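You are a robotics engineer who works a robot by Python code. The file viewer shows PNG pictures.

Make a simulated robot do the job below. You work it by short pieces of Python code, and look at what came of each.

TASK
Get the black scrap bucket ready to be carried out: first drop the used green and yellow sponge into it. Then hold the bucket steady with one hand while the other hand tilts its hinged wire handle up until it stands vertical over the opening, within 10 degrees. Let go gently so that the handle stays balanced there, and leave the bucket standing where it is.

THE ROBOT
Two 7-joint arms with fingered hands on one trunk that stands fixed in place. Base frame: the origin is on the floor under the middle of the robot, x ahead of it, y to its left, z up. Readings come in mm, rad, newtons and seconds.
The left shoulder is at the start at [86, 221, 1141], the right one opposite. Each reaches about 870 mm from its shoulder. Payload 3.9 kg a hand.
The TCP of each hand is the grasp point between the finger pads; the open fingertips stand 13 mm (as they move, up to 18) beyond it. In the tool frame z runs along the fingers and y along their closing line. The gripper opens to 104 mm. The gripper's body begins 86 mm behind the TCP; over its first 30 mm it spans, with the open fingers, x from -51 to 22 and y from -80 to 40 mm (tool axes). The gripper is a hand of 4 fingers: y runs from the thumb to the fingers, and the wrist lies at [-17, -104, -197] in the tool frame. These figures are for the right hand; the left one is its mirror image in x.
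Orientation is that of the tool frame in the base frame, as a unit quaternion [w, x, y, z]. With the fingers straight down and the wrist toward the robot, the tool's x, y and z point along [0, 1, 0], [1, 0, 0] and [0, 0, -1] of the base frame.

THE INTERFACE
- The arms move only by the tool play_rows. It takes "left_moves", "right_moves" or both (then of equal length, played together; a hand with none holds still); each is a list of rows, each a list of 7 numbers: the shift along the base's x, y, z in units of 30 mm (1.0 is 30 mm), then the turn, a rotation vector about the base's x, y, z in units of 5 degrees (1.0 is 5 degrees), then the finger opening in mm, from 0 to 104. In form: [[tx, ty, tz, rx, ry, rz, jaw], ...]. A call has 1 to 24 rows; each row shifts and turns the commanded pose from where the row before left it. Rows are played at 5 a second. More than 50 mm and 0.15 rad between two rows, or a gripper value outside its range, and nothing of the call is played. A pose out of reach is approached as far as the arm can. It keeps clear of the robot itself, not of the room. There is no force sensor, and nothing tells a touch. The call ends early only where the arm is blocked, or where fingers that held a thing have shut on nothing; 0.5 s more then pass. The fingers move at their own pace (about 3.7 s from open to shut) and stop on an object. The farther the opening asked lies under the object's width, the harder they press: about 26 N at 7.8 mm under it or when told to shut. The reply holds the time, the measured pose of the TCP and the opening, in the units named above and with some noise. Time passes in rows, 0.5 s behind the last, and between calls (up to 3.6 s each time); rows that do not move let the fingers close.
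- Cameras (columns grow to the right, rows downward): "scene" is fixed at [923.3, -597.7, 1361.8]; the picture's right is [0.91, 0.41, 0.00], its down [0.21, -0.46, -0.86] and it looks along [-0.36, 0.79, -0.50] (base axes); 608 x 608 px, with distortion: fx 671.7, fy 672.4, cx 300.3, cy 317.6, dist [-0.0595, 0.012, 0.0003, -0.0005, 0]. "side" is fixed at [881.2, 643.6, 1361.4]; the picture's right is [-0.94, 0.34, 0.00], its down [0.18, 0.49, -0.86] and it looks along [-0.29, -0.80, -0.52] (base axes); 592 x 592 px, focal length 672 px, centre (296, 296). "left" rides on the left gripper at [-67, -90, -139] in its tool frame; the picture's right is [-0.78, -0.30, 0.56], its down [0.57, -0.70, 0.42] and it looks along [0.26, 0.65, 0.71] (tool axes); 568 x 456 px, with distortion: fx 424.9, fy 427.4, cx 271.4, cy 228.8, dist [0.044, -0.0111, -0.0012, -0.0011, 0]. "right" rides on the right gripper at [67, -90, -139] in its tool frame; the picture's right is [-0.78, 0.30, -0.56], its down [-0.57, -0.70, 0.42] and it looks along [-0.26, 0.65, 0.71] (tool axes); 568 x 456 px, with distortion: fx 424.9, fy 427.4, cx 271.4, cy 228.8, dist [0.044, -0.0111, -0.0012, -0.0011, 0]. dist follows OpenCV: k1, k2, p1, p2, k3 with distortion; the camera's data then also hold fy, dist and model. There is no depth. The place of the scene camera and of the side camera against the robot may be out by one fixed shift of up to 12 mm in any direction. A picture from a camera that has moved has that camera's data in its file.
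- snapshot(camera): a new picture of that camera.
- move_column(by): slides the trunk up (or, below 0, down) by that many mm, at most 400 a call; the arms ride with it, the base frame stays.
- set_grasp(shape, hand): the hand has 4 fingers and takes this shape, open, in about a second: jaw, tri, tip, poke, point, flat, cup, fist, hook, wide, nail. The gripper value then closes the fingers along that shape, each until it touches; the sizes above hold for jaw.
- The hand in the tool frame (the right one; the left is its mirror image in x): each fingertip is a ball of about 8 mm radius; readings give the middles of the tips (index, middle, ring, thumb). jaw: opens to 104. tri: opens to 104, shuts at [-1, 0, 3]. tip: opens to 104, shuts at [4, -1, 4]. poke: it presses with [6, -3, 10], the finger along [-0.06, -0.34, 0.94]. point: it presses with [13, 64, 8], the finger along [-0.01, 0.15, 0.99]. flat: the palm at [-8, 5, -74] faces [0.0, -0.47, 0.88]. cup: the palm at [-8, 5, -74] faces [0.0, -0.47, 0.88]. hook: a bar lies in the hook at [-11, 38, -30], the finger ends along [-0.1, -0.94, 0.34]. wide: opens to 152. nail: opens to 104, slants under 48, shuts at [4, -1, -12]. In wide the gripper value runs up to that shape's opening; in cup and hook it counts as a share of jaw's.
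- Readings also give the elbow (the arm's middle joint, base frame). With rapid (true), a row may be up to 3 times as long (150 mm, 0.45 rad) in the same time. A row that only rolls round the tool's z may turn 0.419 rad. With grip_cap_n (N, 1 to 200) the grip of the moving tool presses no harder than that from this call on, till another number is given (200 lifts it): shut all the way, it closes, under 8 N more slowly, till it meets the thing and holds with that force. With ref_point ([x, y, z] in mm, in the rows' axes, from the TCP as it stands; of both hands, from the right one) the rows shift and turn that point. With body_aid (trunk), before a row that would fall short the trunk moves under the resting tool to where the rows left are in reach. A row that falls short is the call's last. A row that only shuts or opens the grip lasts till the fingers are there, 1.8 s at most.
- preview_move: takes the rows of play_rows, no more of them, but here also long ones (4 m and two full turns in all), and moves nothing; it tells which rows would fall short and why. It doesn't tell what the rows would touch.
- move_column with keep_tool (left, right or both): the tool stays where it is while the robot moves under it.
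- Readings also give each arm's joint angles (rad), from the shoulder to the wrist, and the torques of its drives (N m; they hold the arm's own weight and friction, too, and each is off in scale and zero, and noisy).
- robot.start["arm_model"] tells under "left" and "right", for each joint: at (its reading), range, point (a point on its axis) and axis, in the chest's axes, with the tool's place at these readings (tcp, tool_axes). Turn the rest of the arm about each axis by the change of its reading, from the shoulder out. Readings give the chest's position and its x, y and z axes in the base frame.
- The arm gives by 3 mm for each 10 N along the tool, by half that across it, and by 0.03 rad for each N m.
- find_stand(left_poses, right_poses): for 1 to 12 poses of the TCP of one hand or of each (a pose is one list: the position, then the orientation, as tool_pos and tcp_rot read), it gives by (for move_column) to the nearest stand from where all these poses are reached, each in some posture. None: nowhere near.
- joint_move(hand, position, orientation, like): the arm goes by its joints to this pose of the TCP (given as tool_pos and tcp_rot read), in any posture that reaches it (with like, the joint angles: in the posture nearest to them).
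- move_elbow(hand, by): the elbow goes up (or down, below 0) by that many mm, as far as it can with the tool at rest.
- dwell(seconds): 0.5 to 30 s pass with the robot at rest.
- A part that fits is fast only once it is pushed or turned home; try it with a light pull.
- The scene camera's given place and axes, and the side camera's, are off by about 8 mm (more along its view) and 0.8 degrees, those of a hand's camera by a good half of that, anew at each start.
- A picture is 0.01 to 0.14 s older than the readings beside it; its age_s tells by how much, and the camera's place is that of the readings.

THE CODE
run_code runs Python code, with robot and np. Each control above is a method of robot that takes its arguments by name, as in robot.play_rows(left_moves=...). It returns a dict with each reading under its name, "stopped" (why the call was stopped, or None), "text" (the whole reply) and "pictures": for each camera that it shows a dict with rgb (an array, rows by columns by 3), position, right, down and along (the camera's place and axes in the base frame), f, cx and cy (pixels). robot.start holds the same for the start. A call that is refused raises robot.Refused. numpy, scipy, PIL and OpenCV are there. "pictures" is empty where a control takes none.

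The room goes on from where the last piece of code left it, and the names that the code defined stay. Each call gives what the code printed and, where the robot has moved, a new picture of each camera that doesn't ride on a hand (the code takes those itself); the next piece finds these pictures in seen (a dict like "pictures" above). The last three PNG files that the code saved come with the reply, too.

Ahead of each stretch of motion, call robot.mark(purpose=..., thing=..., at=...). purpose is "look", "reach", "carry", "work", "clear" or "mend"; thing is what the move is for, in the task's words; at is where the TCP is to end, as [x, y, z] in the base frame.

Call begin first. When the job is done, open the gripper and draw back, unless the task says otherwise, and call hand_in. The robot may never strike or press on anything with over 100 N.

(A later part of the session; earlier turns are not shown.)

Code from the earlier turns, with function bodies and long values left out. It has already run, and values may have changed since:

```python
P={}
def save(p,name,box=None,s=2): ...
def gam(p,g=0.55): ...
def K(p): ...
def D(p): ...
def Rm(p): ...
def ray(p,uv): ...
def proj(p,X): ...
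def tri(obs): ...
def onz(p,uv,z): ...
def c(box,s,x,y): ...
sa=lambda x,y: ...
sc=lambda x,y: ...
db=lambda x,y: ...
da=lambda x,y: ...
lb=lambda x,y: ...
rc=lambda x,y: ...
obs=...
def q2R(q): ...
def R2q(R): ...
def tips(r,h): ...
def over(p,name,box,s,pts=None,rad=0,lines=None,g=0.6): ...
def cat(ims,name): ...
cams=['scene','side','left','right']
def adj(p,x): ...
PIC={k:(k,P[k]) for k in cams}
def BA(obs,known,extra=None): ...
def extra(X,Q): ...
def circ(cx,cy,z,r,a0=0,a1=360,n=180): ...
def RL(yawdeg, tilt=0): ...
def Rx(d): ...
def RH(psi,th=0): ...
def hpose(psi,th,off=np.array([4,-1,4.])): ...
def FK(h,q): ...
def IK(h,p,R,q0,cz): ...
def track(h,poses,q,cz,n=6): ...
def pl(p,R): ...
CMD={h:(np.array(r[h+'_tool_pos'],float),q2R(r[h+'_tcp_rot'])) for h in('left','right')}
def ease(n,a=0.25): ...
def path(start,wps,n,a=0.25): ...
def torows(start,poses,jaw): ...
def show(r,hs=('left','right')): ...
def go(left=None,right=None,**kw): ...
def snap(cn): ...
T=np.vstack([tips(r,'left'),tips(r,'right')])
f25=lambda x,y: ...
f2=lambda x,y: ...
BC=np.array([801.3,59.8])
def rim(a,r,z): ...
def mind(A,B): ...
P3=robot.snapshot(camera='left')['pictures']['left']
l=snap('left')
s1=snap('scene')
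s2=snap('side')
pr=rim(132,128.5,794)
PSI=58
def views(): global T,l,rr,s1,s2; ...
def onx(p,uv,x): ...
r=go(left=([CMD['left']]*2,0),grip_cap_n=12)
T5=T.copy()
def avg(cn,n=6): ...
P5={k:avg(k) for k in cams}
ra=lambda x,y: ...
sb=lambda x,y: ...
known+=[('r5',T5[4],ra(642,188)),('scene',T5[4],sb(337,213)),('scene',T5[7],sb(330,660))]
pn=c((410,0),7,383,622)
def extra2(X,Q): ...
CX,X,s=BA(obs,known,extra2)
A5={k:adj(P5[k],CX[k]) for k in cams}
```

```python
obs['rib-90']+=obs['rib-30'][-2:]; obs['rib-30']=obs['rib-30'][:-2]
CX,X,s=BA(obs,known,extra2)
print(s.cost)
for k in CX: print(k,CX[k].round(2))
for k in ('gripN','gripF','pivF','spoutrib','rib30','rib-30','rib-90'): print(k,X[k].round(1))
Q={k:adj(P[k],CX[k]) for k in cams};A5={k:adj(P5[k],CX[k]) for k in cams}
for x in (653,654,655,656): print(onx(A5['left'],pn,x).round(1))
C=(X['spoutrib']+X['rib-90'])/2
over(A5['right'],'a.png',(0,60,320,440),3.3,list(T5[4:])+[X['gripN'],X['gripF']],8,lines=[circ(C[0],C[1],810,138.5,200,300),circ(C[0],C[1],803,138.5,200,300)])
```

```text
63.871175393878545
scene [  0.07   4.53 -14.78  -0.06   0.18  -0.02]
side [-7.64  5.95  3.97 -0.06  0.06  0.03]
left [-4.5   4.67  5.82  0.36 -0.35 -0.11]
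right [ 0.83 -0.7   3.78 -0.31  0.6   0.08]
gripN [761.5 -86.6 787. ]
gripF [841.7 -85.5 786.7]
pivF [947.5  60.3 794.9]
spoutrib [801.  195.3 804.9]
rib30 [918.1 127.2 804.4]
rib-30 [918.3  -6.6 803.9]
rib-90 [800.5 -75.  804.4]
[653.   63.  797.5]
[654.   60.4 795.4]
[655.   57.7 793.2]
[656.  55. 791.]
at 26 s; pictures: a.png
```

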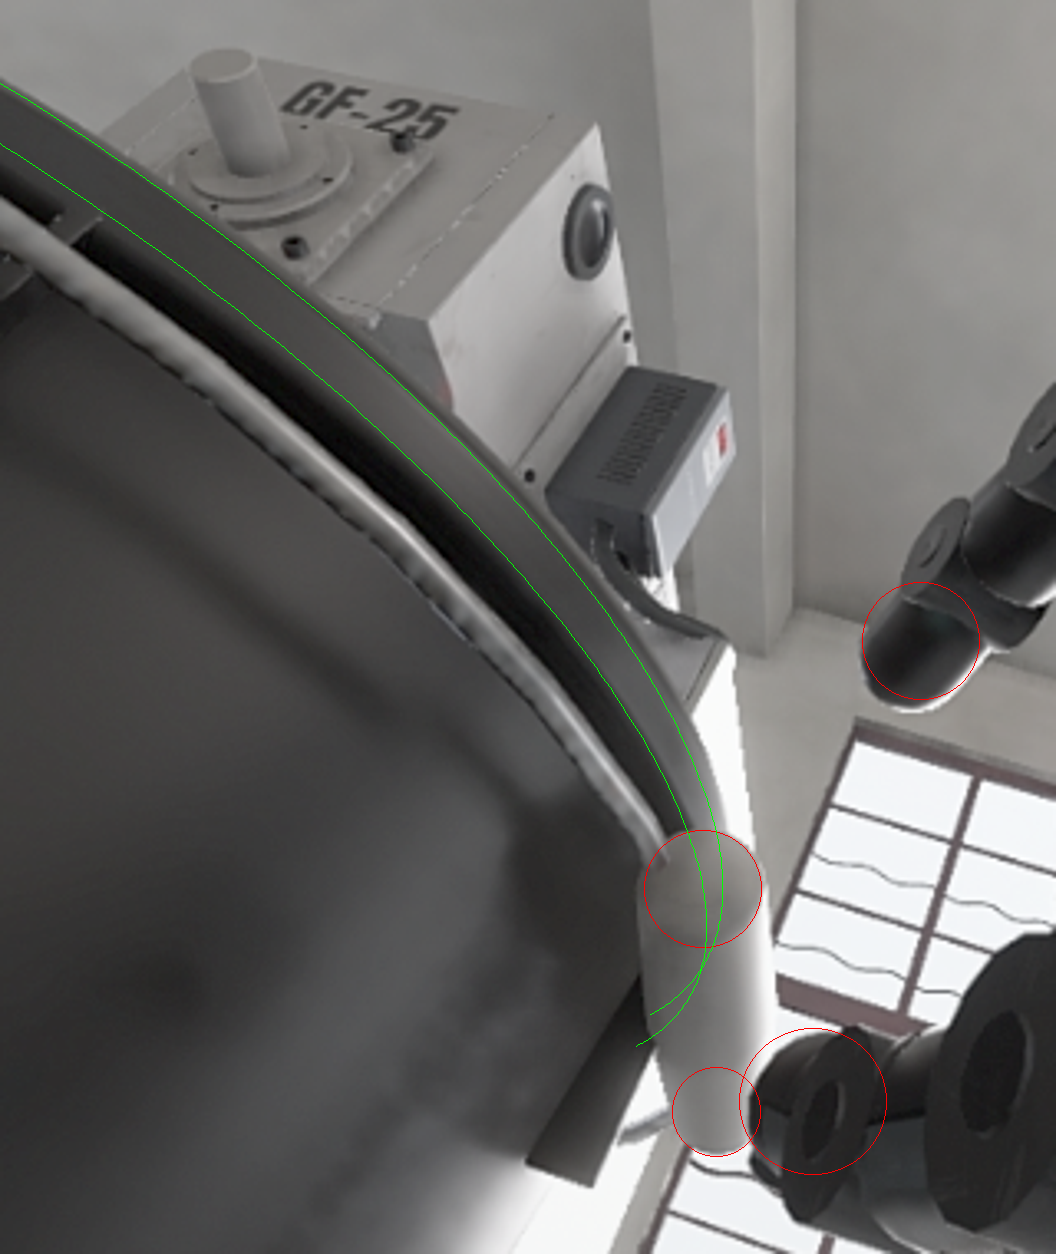

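```python
BC=np.array([800.8,60.2]); PIV=np.array([800.8,60.2,795.]); GR=np.array([775,-86.6,787.])
OFF=np.array([4.2,-0.5,3.9]); ROLL=-10
def hp(th,roll=ROLL):
    R=RH(PSI,th+roll); g=PIV+Rx(-th)@(GR-PIV); return g-R@OFF,R
err=np.array(r['right_tool_pos'])-CMD['right'][0]
pg,Rg=hp(0); print(pg,err)
paR=path(CMD['right'],[(pg-err,Rg)],7)
pv=robot.preview_move(right_moves=torows(CMD['right'],paR+[hp(t) for t in np.linspace(6,95,16)],40))['text']; print(pv)
if pv.startswith('every row'):
    robot.mark(purpose='reach',thing='wire handle',at=[float(v) for v in pg.round()])
    r=go(right=(paR,40))
    views()
    print(T[[4,7]].round(1),T[[4,7]].mean(0).round(1))
    cat([over(rr,None,(150,150,370,440),3.5,list(T[[4,7]])+[GR],8),over(s1,None,(300,480,450,570),7,list(T[[4,7]])+[GR],8)],'a.png')
```

```text
[773.91827333 -92.22980186 786.51502734] [ 0.93467965  1.15823633 -0.6       ]
max step 15.8 mm 0.105 rad
every row is in reach
right fingertips at the last pose, as now bent (base frame): [[774.0, 97.0, 940.0], [742.0, 60.0, 980.0], [745.0, 54.0, 1001.0], [777.0, 36.0, 943.0]]
max step 8.2 mm 0.033 rad
t 27.7 stopped None chest [0.3, -1.9, 934.2]
left [714.0, 154.1, 794.0] err [-1.3 -1.2 -0. ] [-0.2 -0.  -0.2] w 0.0 
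  tips [[-7.3, 4.8, 4.2], [10.8, 6.3, 2.2], [30.7, 5.6, 1.0], [0.4, -9.9, 3.3]] 
  q [0.955, 0.682, -0.377, 1.389, 1.288, -1.292, -0.374] tau [20.46, 6.65, 6.57, 4.93, -0.36, 0.85, -0.05] elbow [324.8, 354.9, 843.7]
right [774.1, -91.4, 786.0] err [ 1.1  2.  -1.1] [-0.2 -0.   0.2] w 39.6 
  tips [[9.1, 26.8, 4.1], [-10.6, -3.4, -45.7], [-29.6, -7.2, -53.6], [-0.3, -29.6, 3.5]] 
  q [0.646, 0.049, -0.141, 0.859, -0.009, 0.859, 0.45] tau [17.72, 0.94, 0.31, 7.28, -0.85, 0.64, 0.0] elbow [272.3, -212.5, 717.1]
[[772.7 -86.2 814.1]
 [777.2 -84.8 757.1]] [775.  -85.5 785.6]
at 28 s; pictures: scene, side, a.png
```

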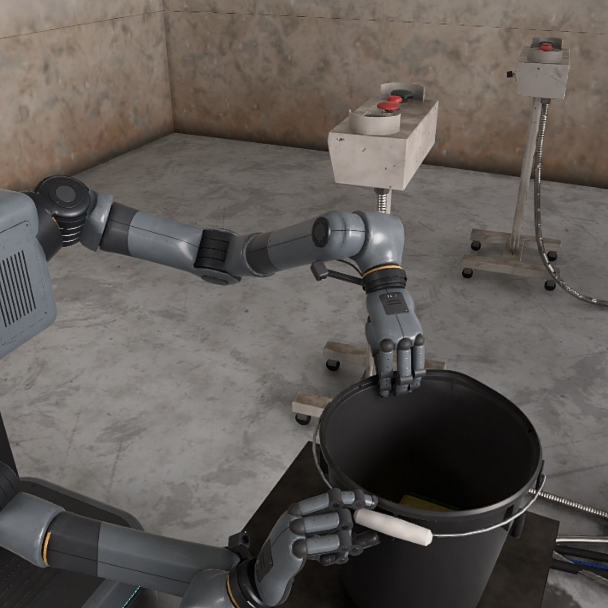

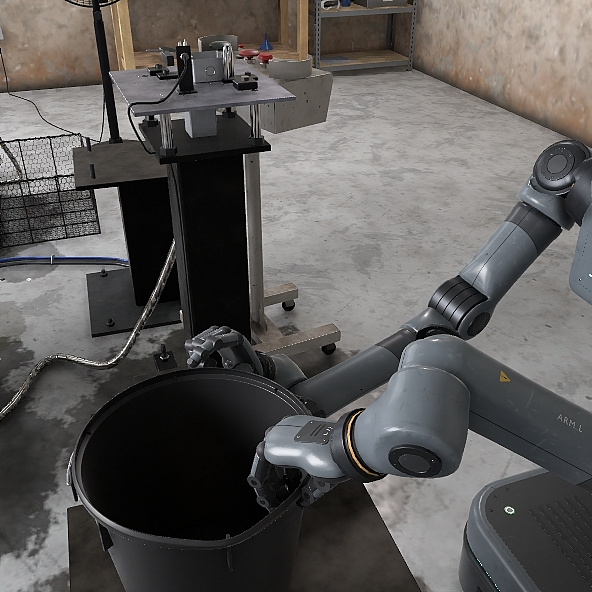

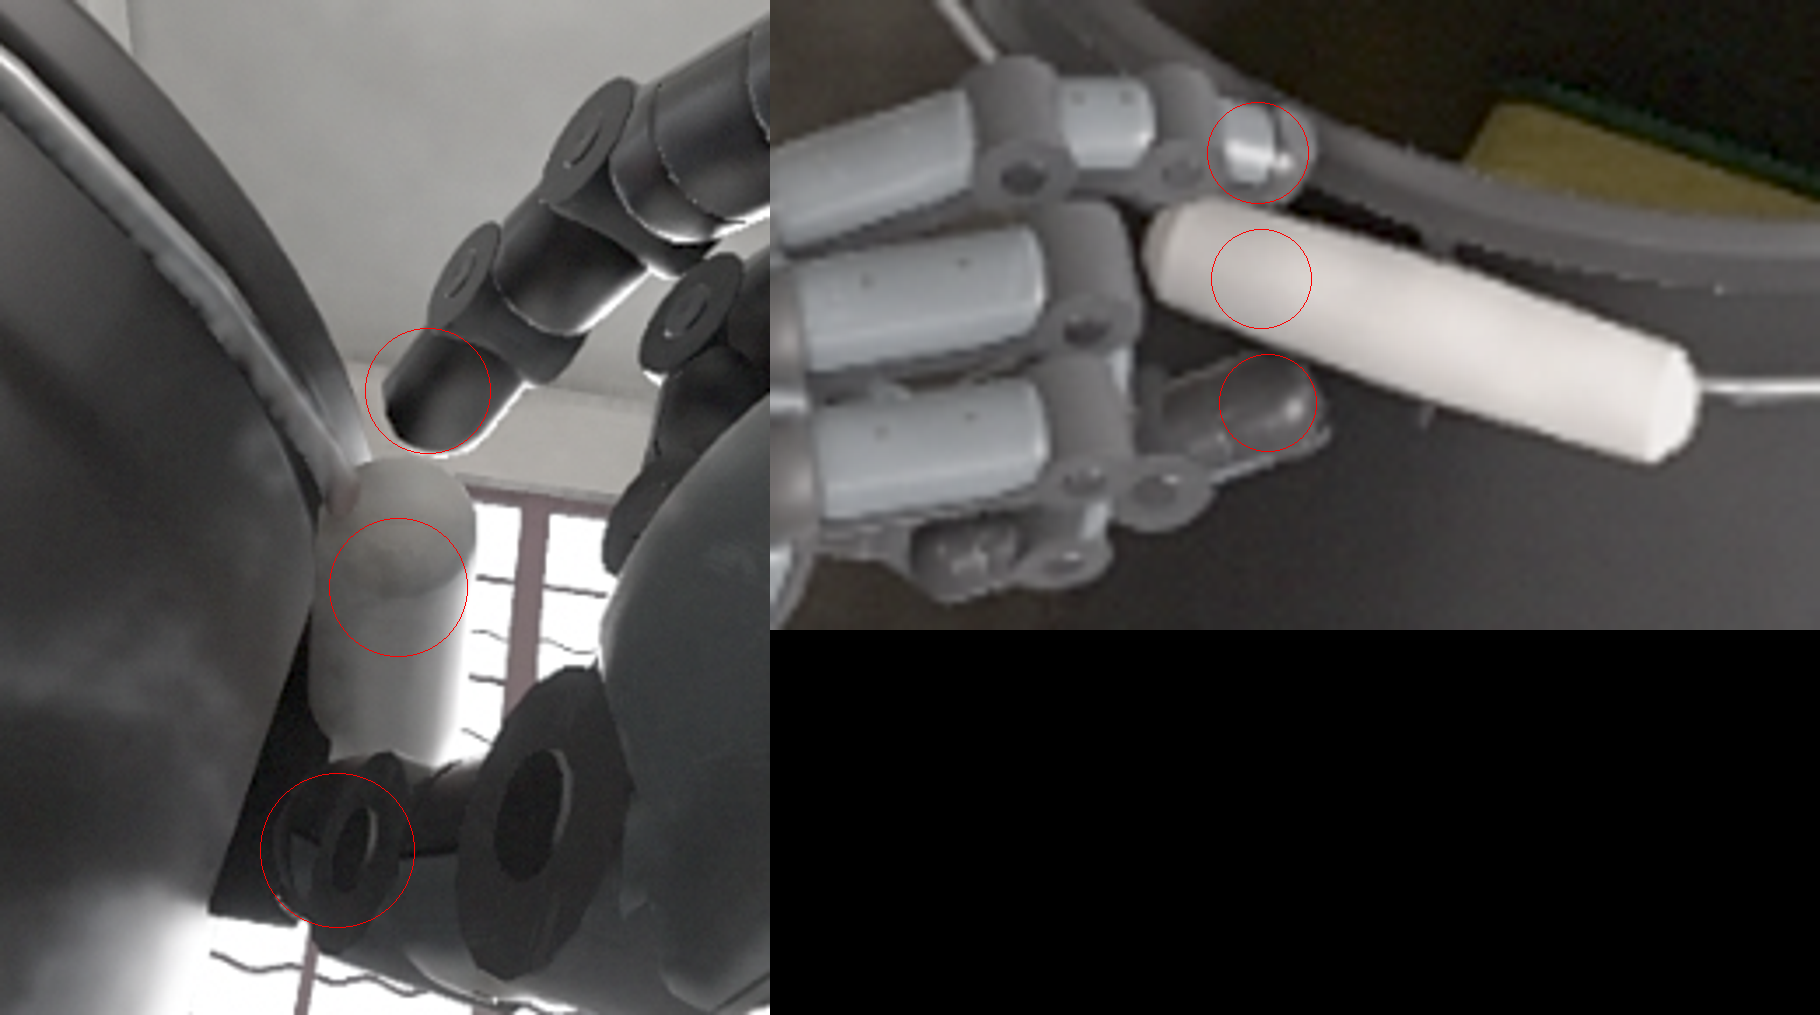

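```python
robot.mark(purpose='reach',thing='wire handle',at=[float(v) for v in pg.round()])
p1=(CMD['right'][0]+[0,-0.5,1.5],CMD['right'][1])
r=go(right=([p1,p1],10),grip_cap_n=8)
views()
print(T[[4,7]].round(1),T[[4,7]].mean(0).round(1))
cat([over(rr,None,(150,150,370,440),3.5,list(T[[4,7]])+[GR],8),over(s1,None,(300,480,450,570),7,list(T[[4,7]])+[GR],8)],'a.png')
```

```text
max step 1.6 mm 0.0 rad
t 28.6 stopped None chest [0.4, -1.9, 934.2]
left [714.2, 154.1, 793.9] err [-1.1 -1.2 -0.1] [-0.2 -0.  -0.2] w 0.0 
  tips [[-7.3, 4.8, 4.2], [10.8, 6.3, 2.2], [30.7, 5.6, 1.0], [0.4, -9.9, 3.3]] 
  q [0.955, 0.682, -0.377, 1.389, 1.288, -1.292, -0.374] tau [20.19, 6.84, 6.55, 5.26, -0.4, 0.58, 0.01] elbow [324.8, 354.9, 843.7]
right [774.8, -93.3, 787.7] err [ 1.8  0.6 -0.9] [-0.2 -0.1  0.3] w 23.1 
  tips [[8.2, 14.3, 3.7], [-11.1, -3.2, -46.7], [-29.9, -7.1, -54.8], [0.4, -17.6, 2.1]] 
  q [0.648, 0.052, -0.141, 0.86, -0.01, 0.855, 0.452] tau [17.56, 1.21, 0.8, 7.02, -0.66, 0.86, 0.01] elbow [276.0, -210.8, 721.1]
[[773.5 -87.  803.3]
 [776.4 -88.9 770.6]] [775.  -87.9 787. ]
at 29 s; pictures: scene, side, a.png
```

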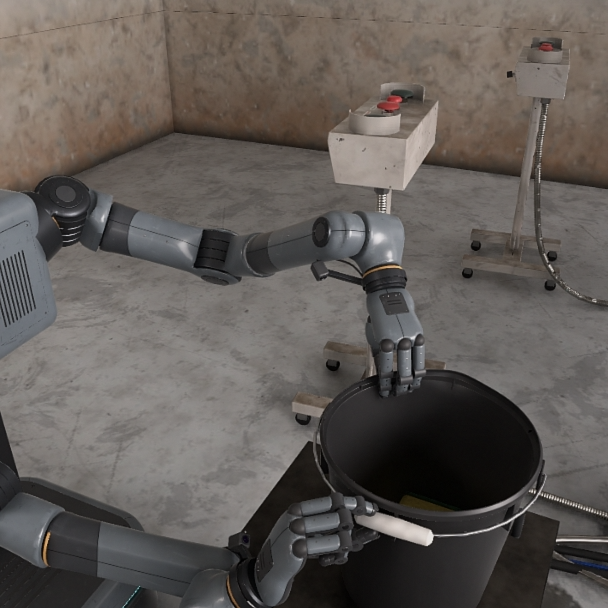

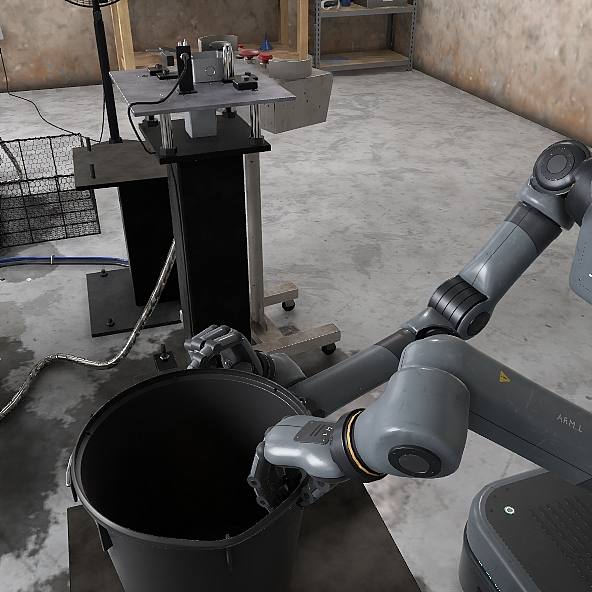

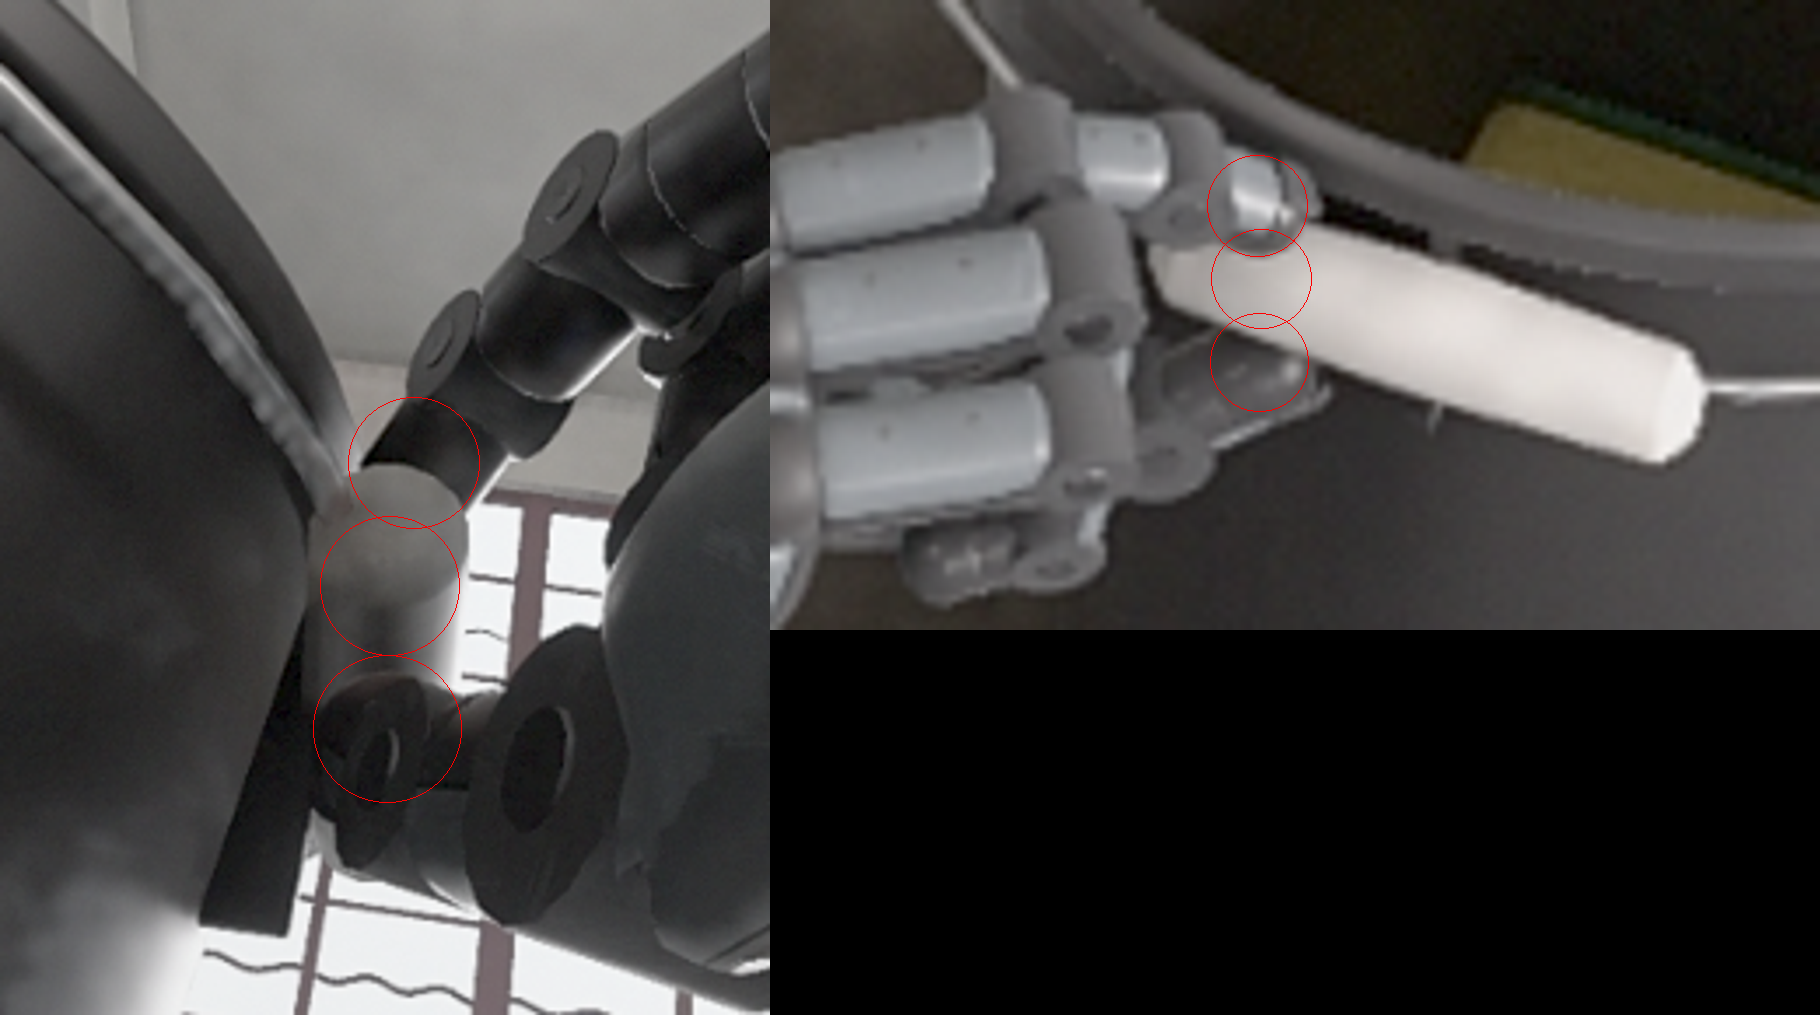

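```python
P0=np.array(r['right_tool_pos']); R0=CMD['right'][1]; err=P0-CMD['right'][0]
def arc(th): return PIV+Rx(-th)@(P0-PIV)-err, Rx(-th)@R0
def wire(th,piv=None):
    piv=PIV if piv is None else piv
    a=np.radians(np.linspace(0,180,60)); return piv+np.c_[146.6*np.cos(a),-146.6*np.sin(a),0*a]@Rx(-th).T
robot.mark(purpose='work',thing='wire handle',at=[float(v) for v in arc(93.1)[0].round()])
r=go(right=([arc(t) for t in 32*ease(10)],10))
views()
print(T[[4,7]].round(1),T[[4,7]].mean(0).round(1))
over(rr,'b.png',(0,0,568,456),2,list(T[[4,7]]),8,[wire(28.9)])
cat([over(s1,None,(290,330,570,608),3,lines=[circ(*BC,814,137),wire(28.9)]),over(s2,None,(50,280,350,592),3,lines=[circ(*BC,814,137),wire(28.9)])],'c.png')
```

```text
max step 11.3 mm 0.074 rad
t 31.0 stopped None chest [0.3, -1.9, 934.2]
left [714.0, 154.4, 794.0] err [-1.3 -0.9 -0. ] [-0.2  0.1 -0.2] w 0.0 
  tips [[-7.3, 4.8, 4.2], [10.8, 6.3, 2.2], [30.1, 5.1, 0.8], [-0.7, -10.7, 2.9]] 
  q [0.955, 0.682, -0.377, 1.389, 1.29, -1.292, -0.375] tau [20.62, 5.91, 6.26, 5.19, -0.27, 0.8, 0.04] elbow [324.8, 354.9, 843.7]
right [774.4, -73.4, 869.6] err [ 1.4  1.  -1.5] [0.1 0.3 0.2] w 17.9 
  tips [[8.3, 13.5, 3.7], [-10.8, -3.2, -54.1], [-30.4, -6.2, -61.4], [-0.8, -16.6, 2.1]] 
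  q [0.682, 0.384, -0.372, 1.21, -0.293, 0.429, 0.637] tau [18.24, 3.31, 3.69, 6.68, -0.28, 0.86, 0.12] elbow [289.1, -296.7, 744.8]
[[773.1 -60.  878.8]
 [776.6 -79.2 854. ]] [774.8 -69.6 866.4]
at 31 s; pictures: scene, side, b.png, c.png
```

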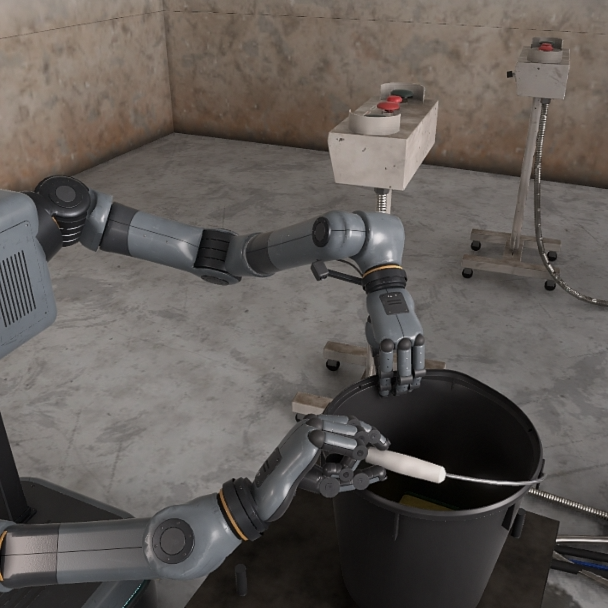

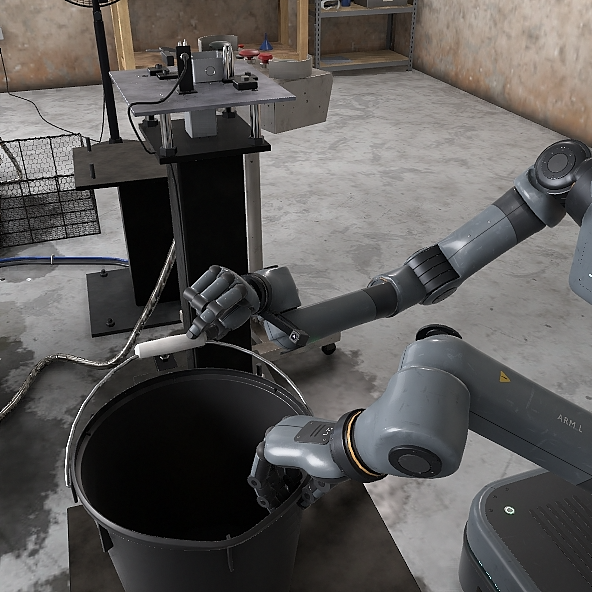

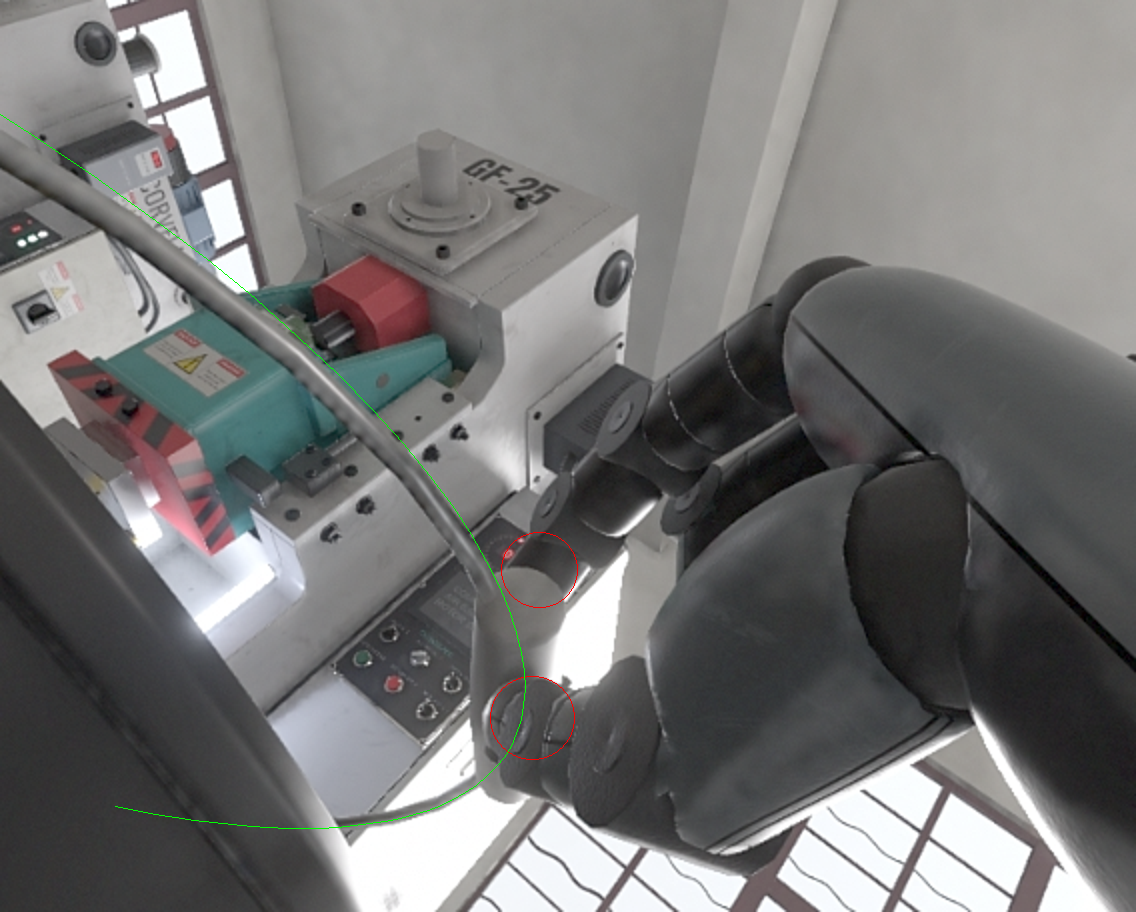

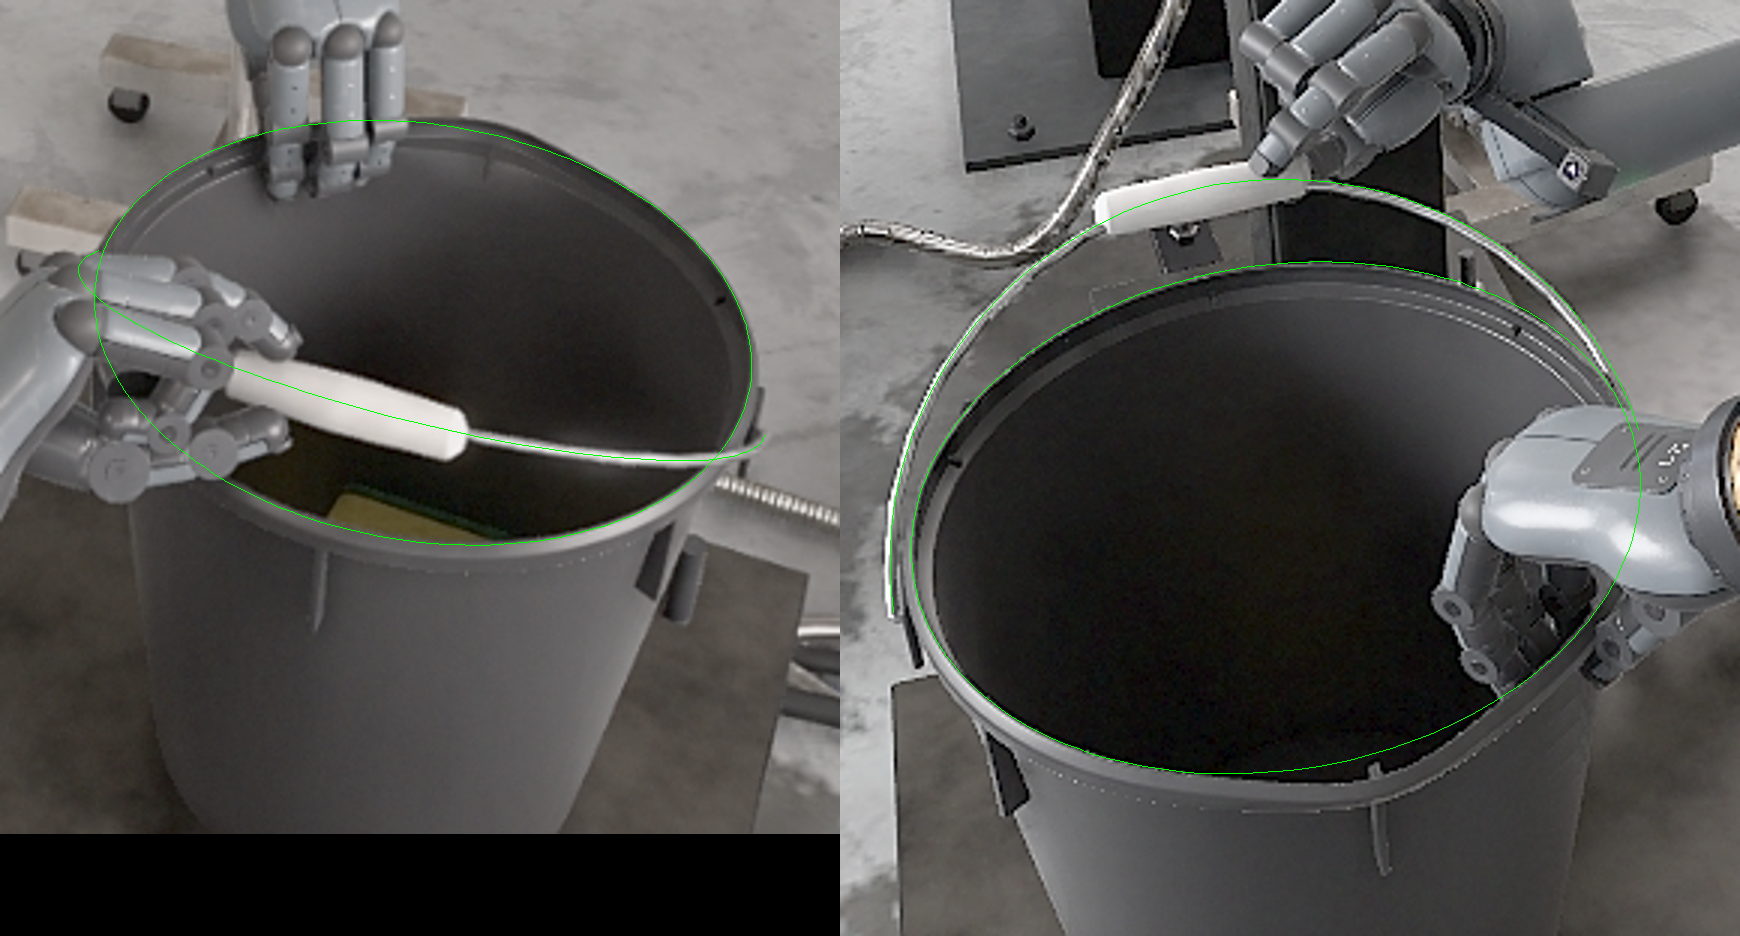

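```python
robot.mark(purpose='work',thing='wire handle',at=[float(v) for v in arc(93.1)[0].round()])
def arc2(u):
    th=32+(93.0-32)*u; p,R=arc(th); rad=Rx(-(th-3.1))@np.array([0,-1.,0]); return p-rad*1.0*u,R
r=go(right=([arc2(u) for u in ease(17)],10))
views()
print(T[[4,7]].round(1),T[[4,7]].mean(0).round(1))
over(rr,'b.png',(0,0,568,456),2,list(T[[4,7]]),8,[wire(90)])
over(l,'a.png',(0,0,568,456),2,None,8,[wire(90),circ(*BC,814,137)])
cat([over(s1,None,(290,260,570,608),3,lines=[circ(*BC,814,137),wire(90)]),over(s2,None,(40,250,350,592),3,lines=[circ(*BC,814,137),wire(90)])],'c.png')
```

```text
max step 12.7 mm 0.083 rad
t 34.8 stopped None chest [0.0, -0.4, 931.9]
left [713.8, 154.2, 794.0] err [-1.5 -1.1 -0. ] [-0.2  0.1 -0.2] w 0.0 
  tips [[-7.3, 4.8, 4.2], [10.8, 6.3, 2.2], [30.1, 5.1, 0.8], [-0.7, -10.7, 2.9]] 
  q [0.956, 0.682, -0.377, 1.389, 1.288, -1.292, -0.374] tau [20.59, 6.51, 6.66, 5.57, -0.44, 0.76, 0.03] elbow [324.8, 354.9, 843.7]
right [774.1, 61.9, 947.6] err [ 1.1  1.5 -1. ] [-0.2  0.1 -0. ] w 15.5 
  tips [[8.3, 13.5, 3.7], [-11.4, -1.9, -57.0], [-29.8, -5.0, -64.1], [0.5, -15.5, 3.3]] 
  q [1.848, 0.723, -1.752, 1.079, -0.604, 0.272, 1.524] tau [19.42, 5.88, 6.79, -3.51, 0.61, -0.53, 0.05] elbow [355.8, -283.3, 1051.0]
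[[772.8  76.4 940.3]
 [776.6  46.8 943.6]] [774.7  61.6 941.9]
at 35 s; pictures: scene, side, b.png, a.png, c.png
```

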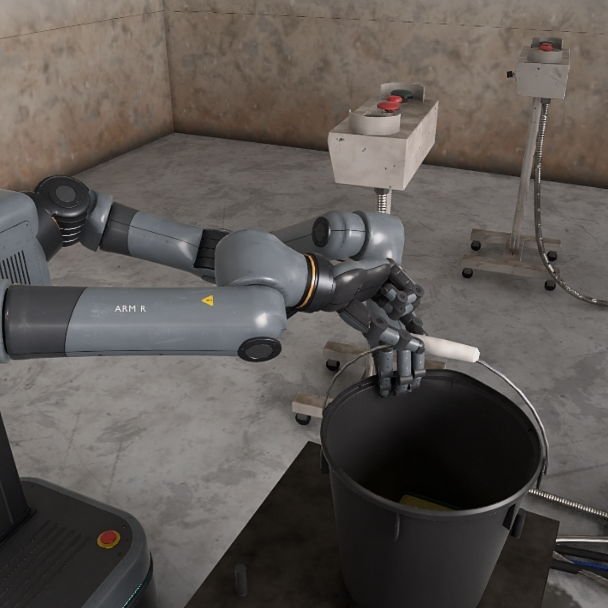

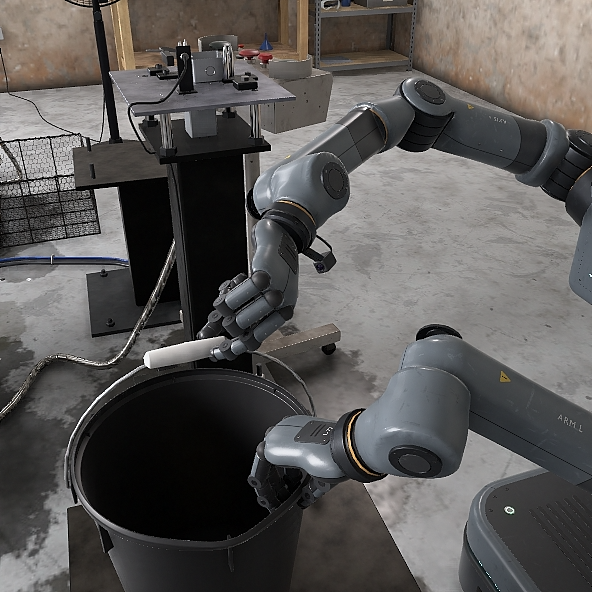

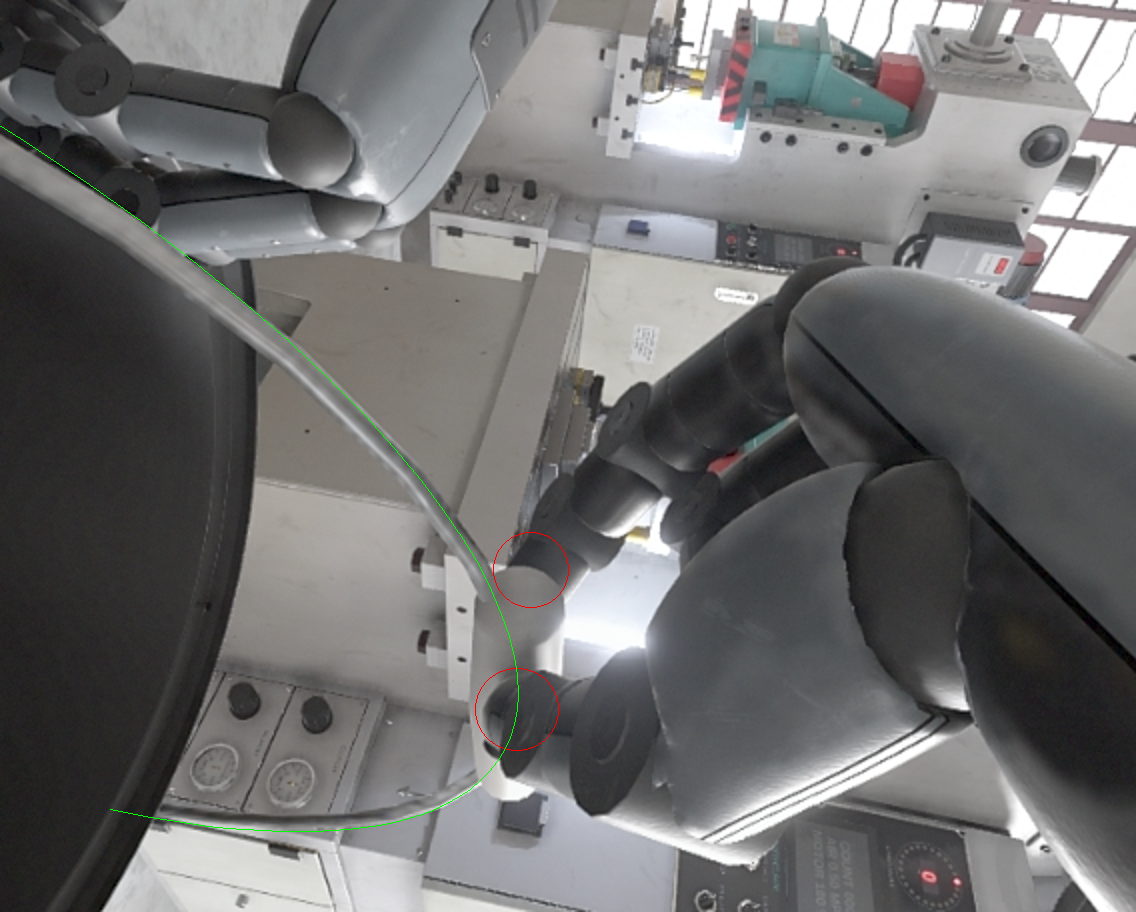

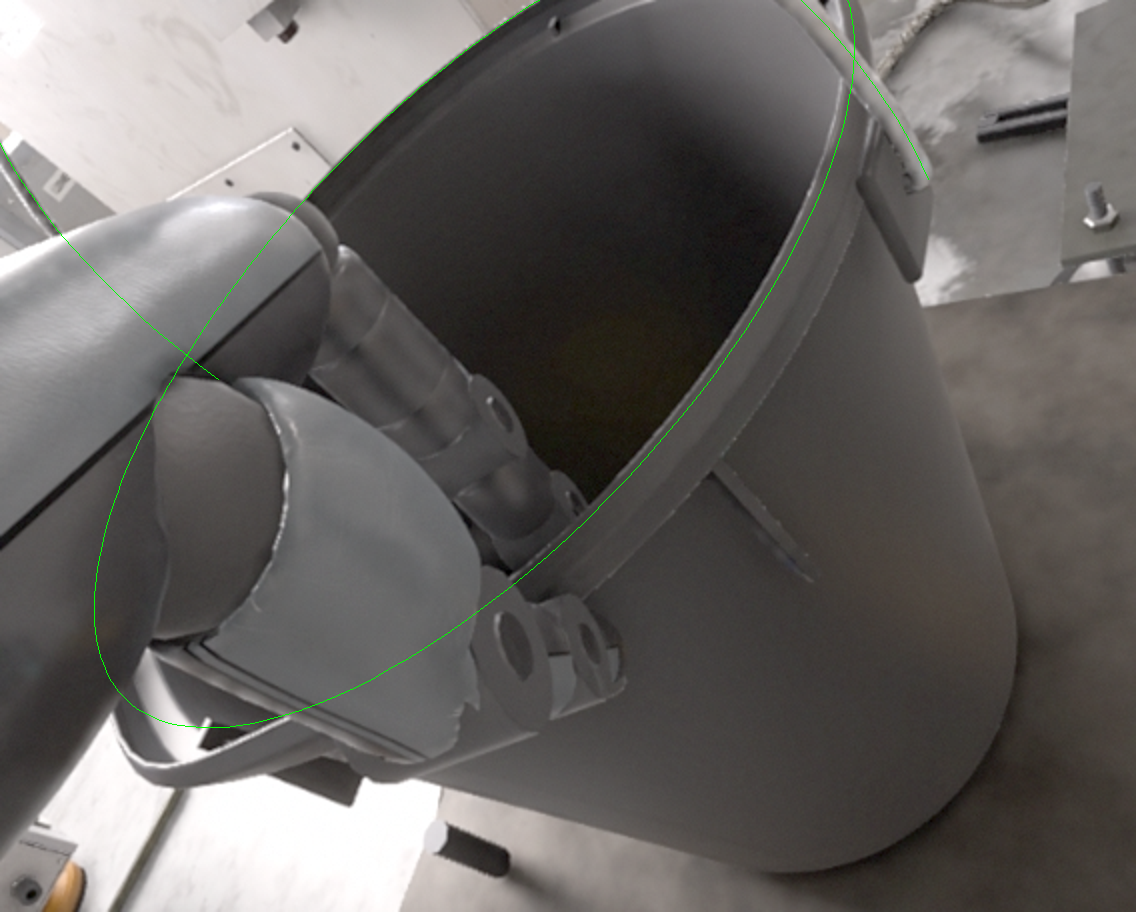

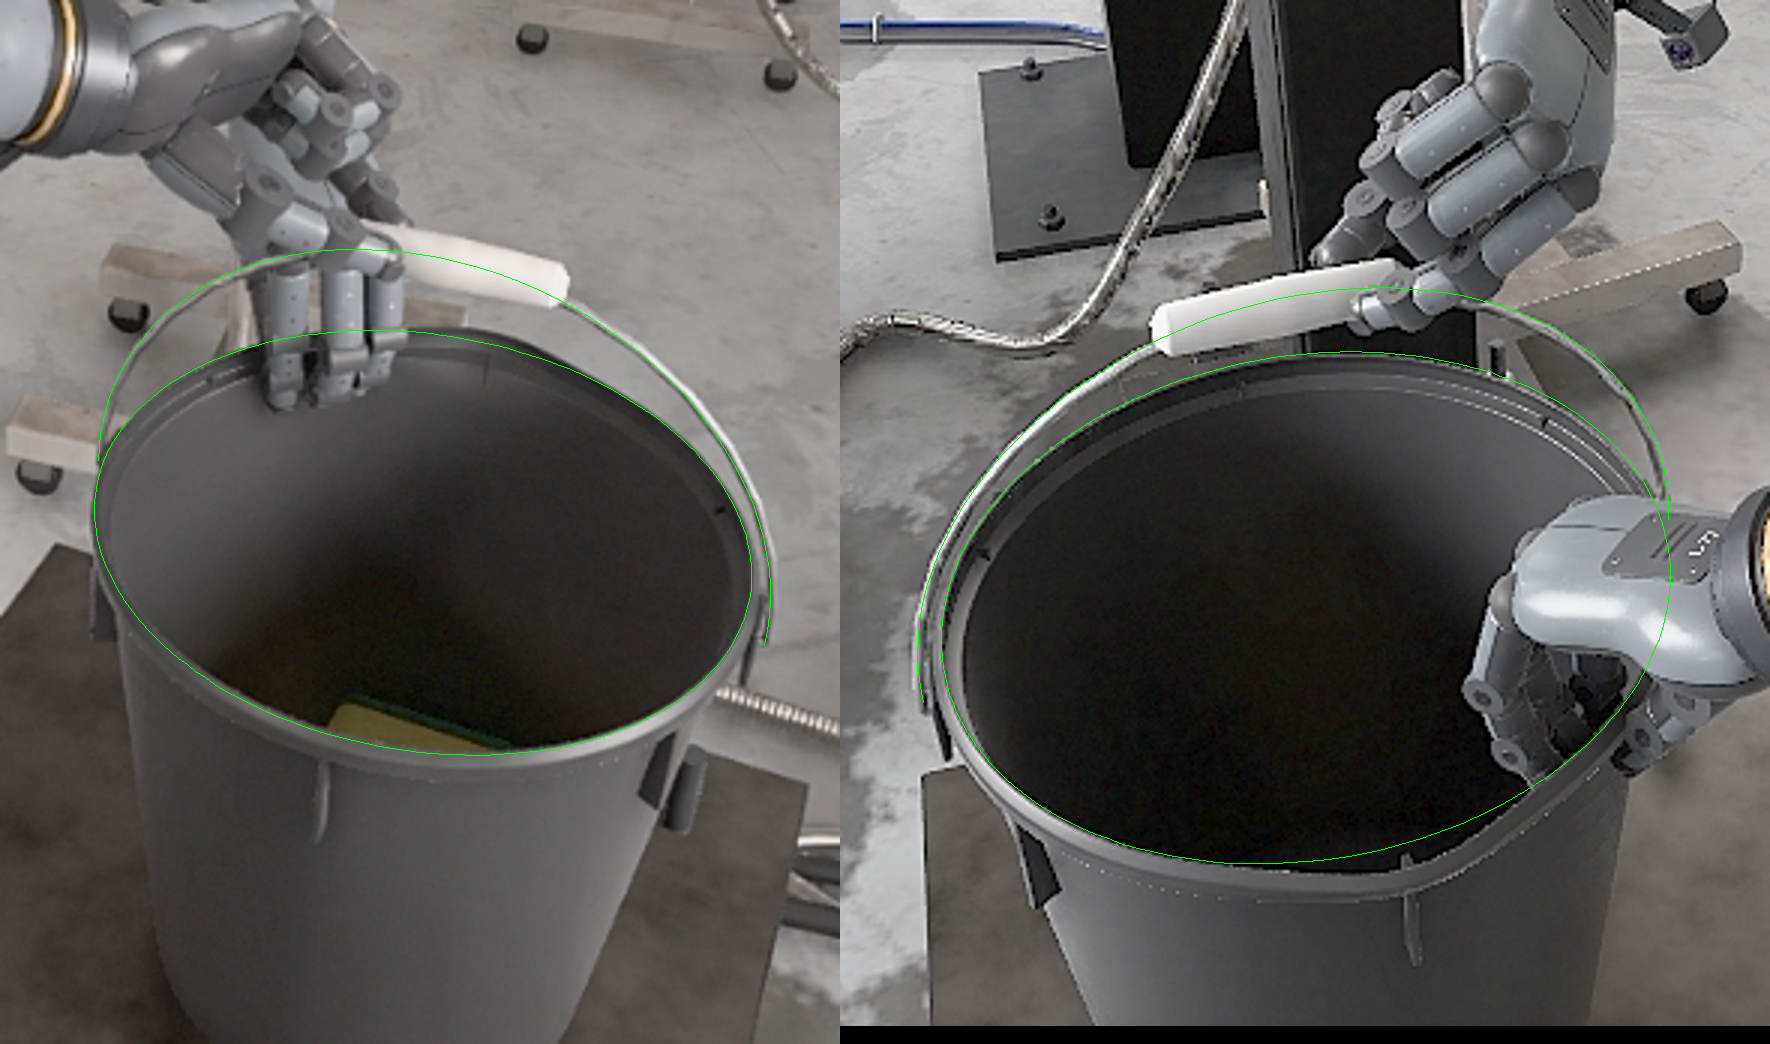

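```python
print('far grip end',tri([(s1,c((290,260),3,556,284)),(s2,c((40,250),3,1163-840,328))]),'far pivot',tri([(s1,c((290,260),3,765,641)),(s2,c((40,250),3,922-840,708))]))
robot.mark(purpose='clear',thing='wire handle',at=[float(v) for v in CMD['right'][0].round()])
r=go(right=([CMD['right']]*6,[17,21,25,30,36,44]))
views()
print(T[[4,7]].round(1),T[[4,7]].mean(0).round(1))
over(rr,'b.png',(0,0,568,456),2,list(T[[4,7]]),8,[wire(90)])
cat([over(s1,None,(290,260,570,608),3,lines=[circ(*BC,814,137),wire(90)]),over(s2,None,(40,250,350,592),3,lines=[circ(*BC,814,137),wire(90)])],'c.png')
```

```text
far grip end (array([843.3,  62. , 940.5]), [0.5, 0.5]) far pivot (array([947.8,  63. , 795. ]), [0.5, 0.5])
max step 0.0 mm 0.0 rad
t 37.3 stopped None chest [0.1, -0.4, 931.9]
left [713.9, 154.3, 794.1] err [-1.4 -1.   0.1] [-0.2  0.1 -0.2] w 0.0 
  tips [[-7.3, 4.8, 4.2], [10.8, 6.3, 2.2], [30.0, 6.1, 0.4], [-0.7, -10.7, 2.9]] 
  q [0.955, 0.682, -0.377, 1.389, 1.288, -1.292, -0.374] tau [20.33, 6.43, 6.28, 5.16, -0.38, 0.88, -0.02] elbow [324.8, 354.9, 843.7]
right [774.2, 62.0, 947.3] err [ 1.2  1.6 -1.3] [-0.1  0.2  0.1] w 45.5 
  tips [[8.8, 28.8, 3.5], [-10.4, -3.0, -45.8], [-29.7, -6.1, -54.0], [0.1, -31.1, 2.9]] 
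  q [1.845, 0.723, -1.751, 1.079, -0.604, 0.272, 1.522] tau [20.61, 6.19, 7.48, -4.02, 0.73, -0.84, 0.03] elbow [357.9, -286.1, 1052.4]
[[772.5  91.7 941.5]
 [776.6  31.3 941.9]] [774.5  61.5 941.7]
at 37 s; pictures: scene, side, b.png, c.png
```

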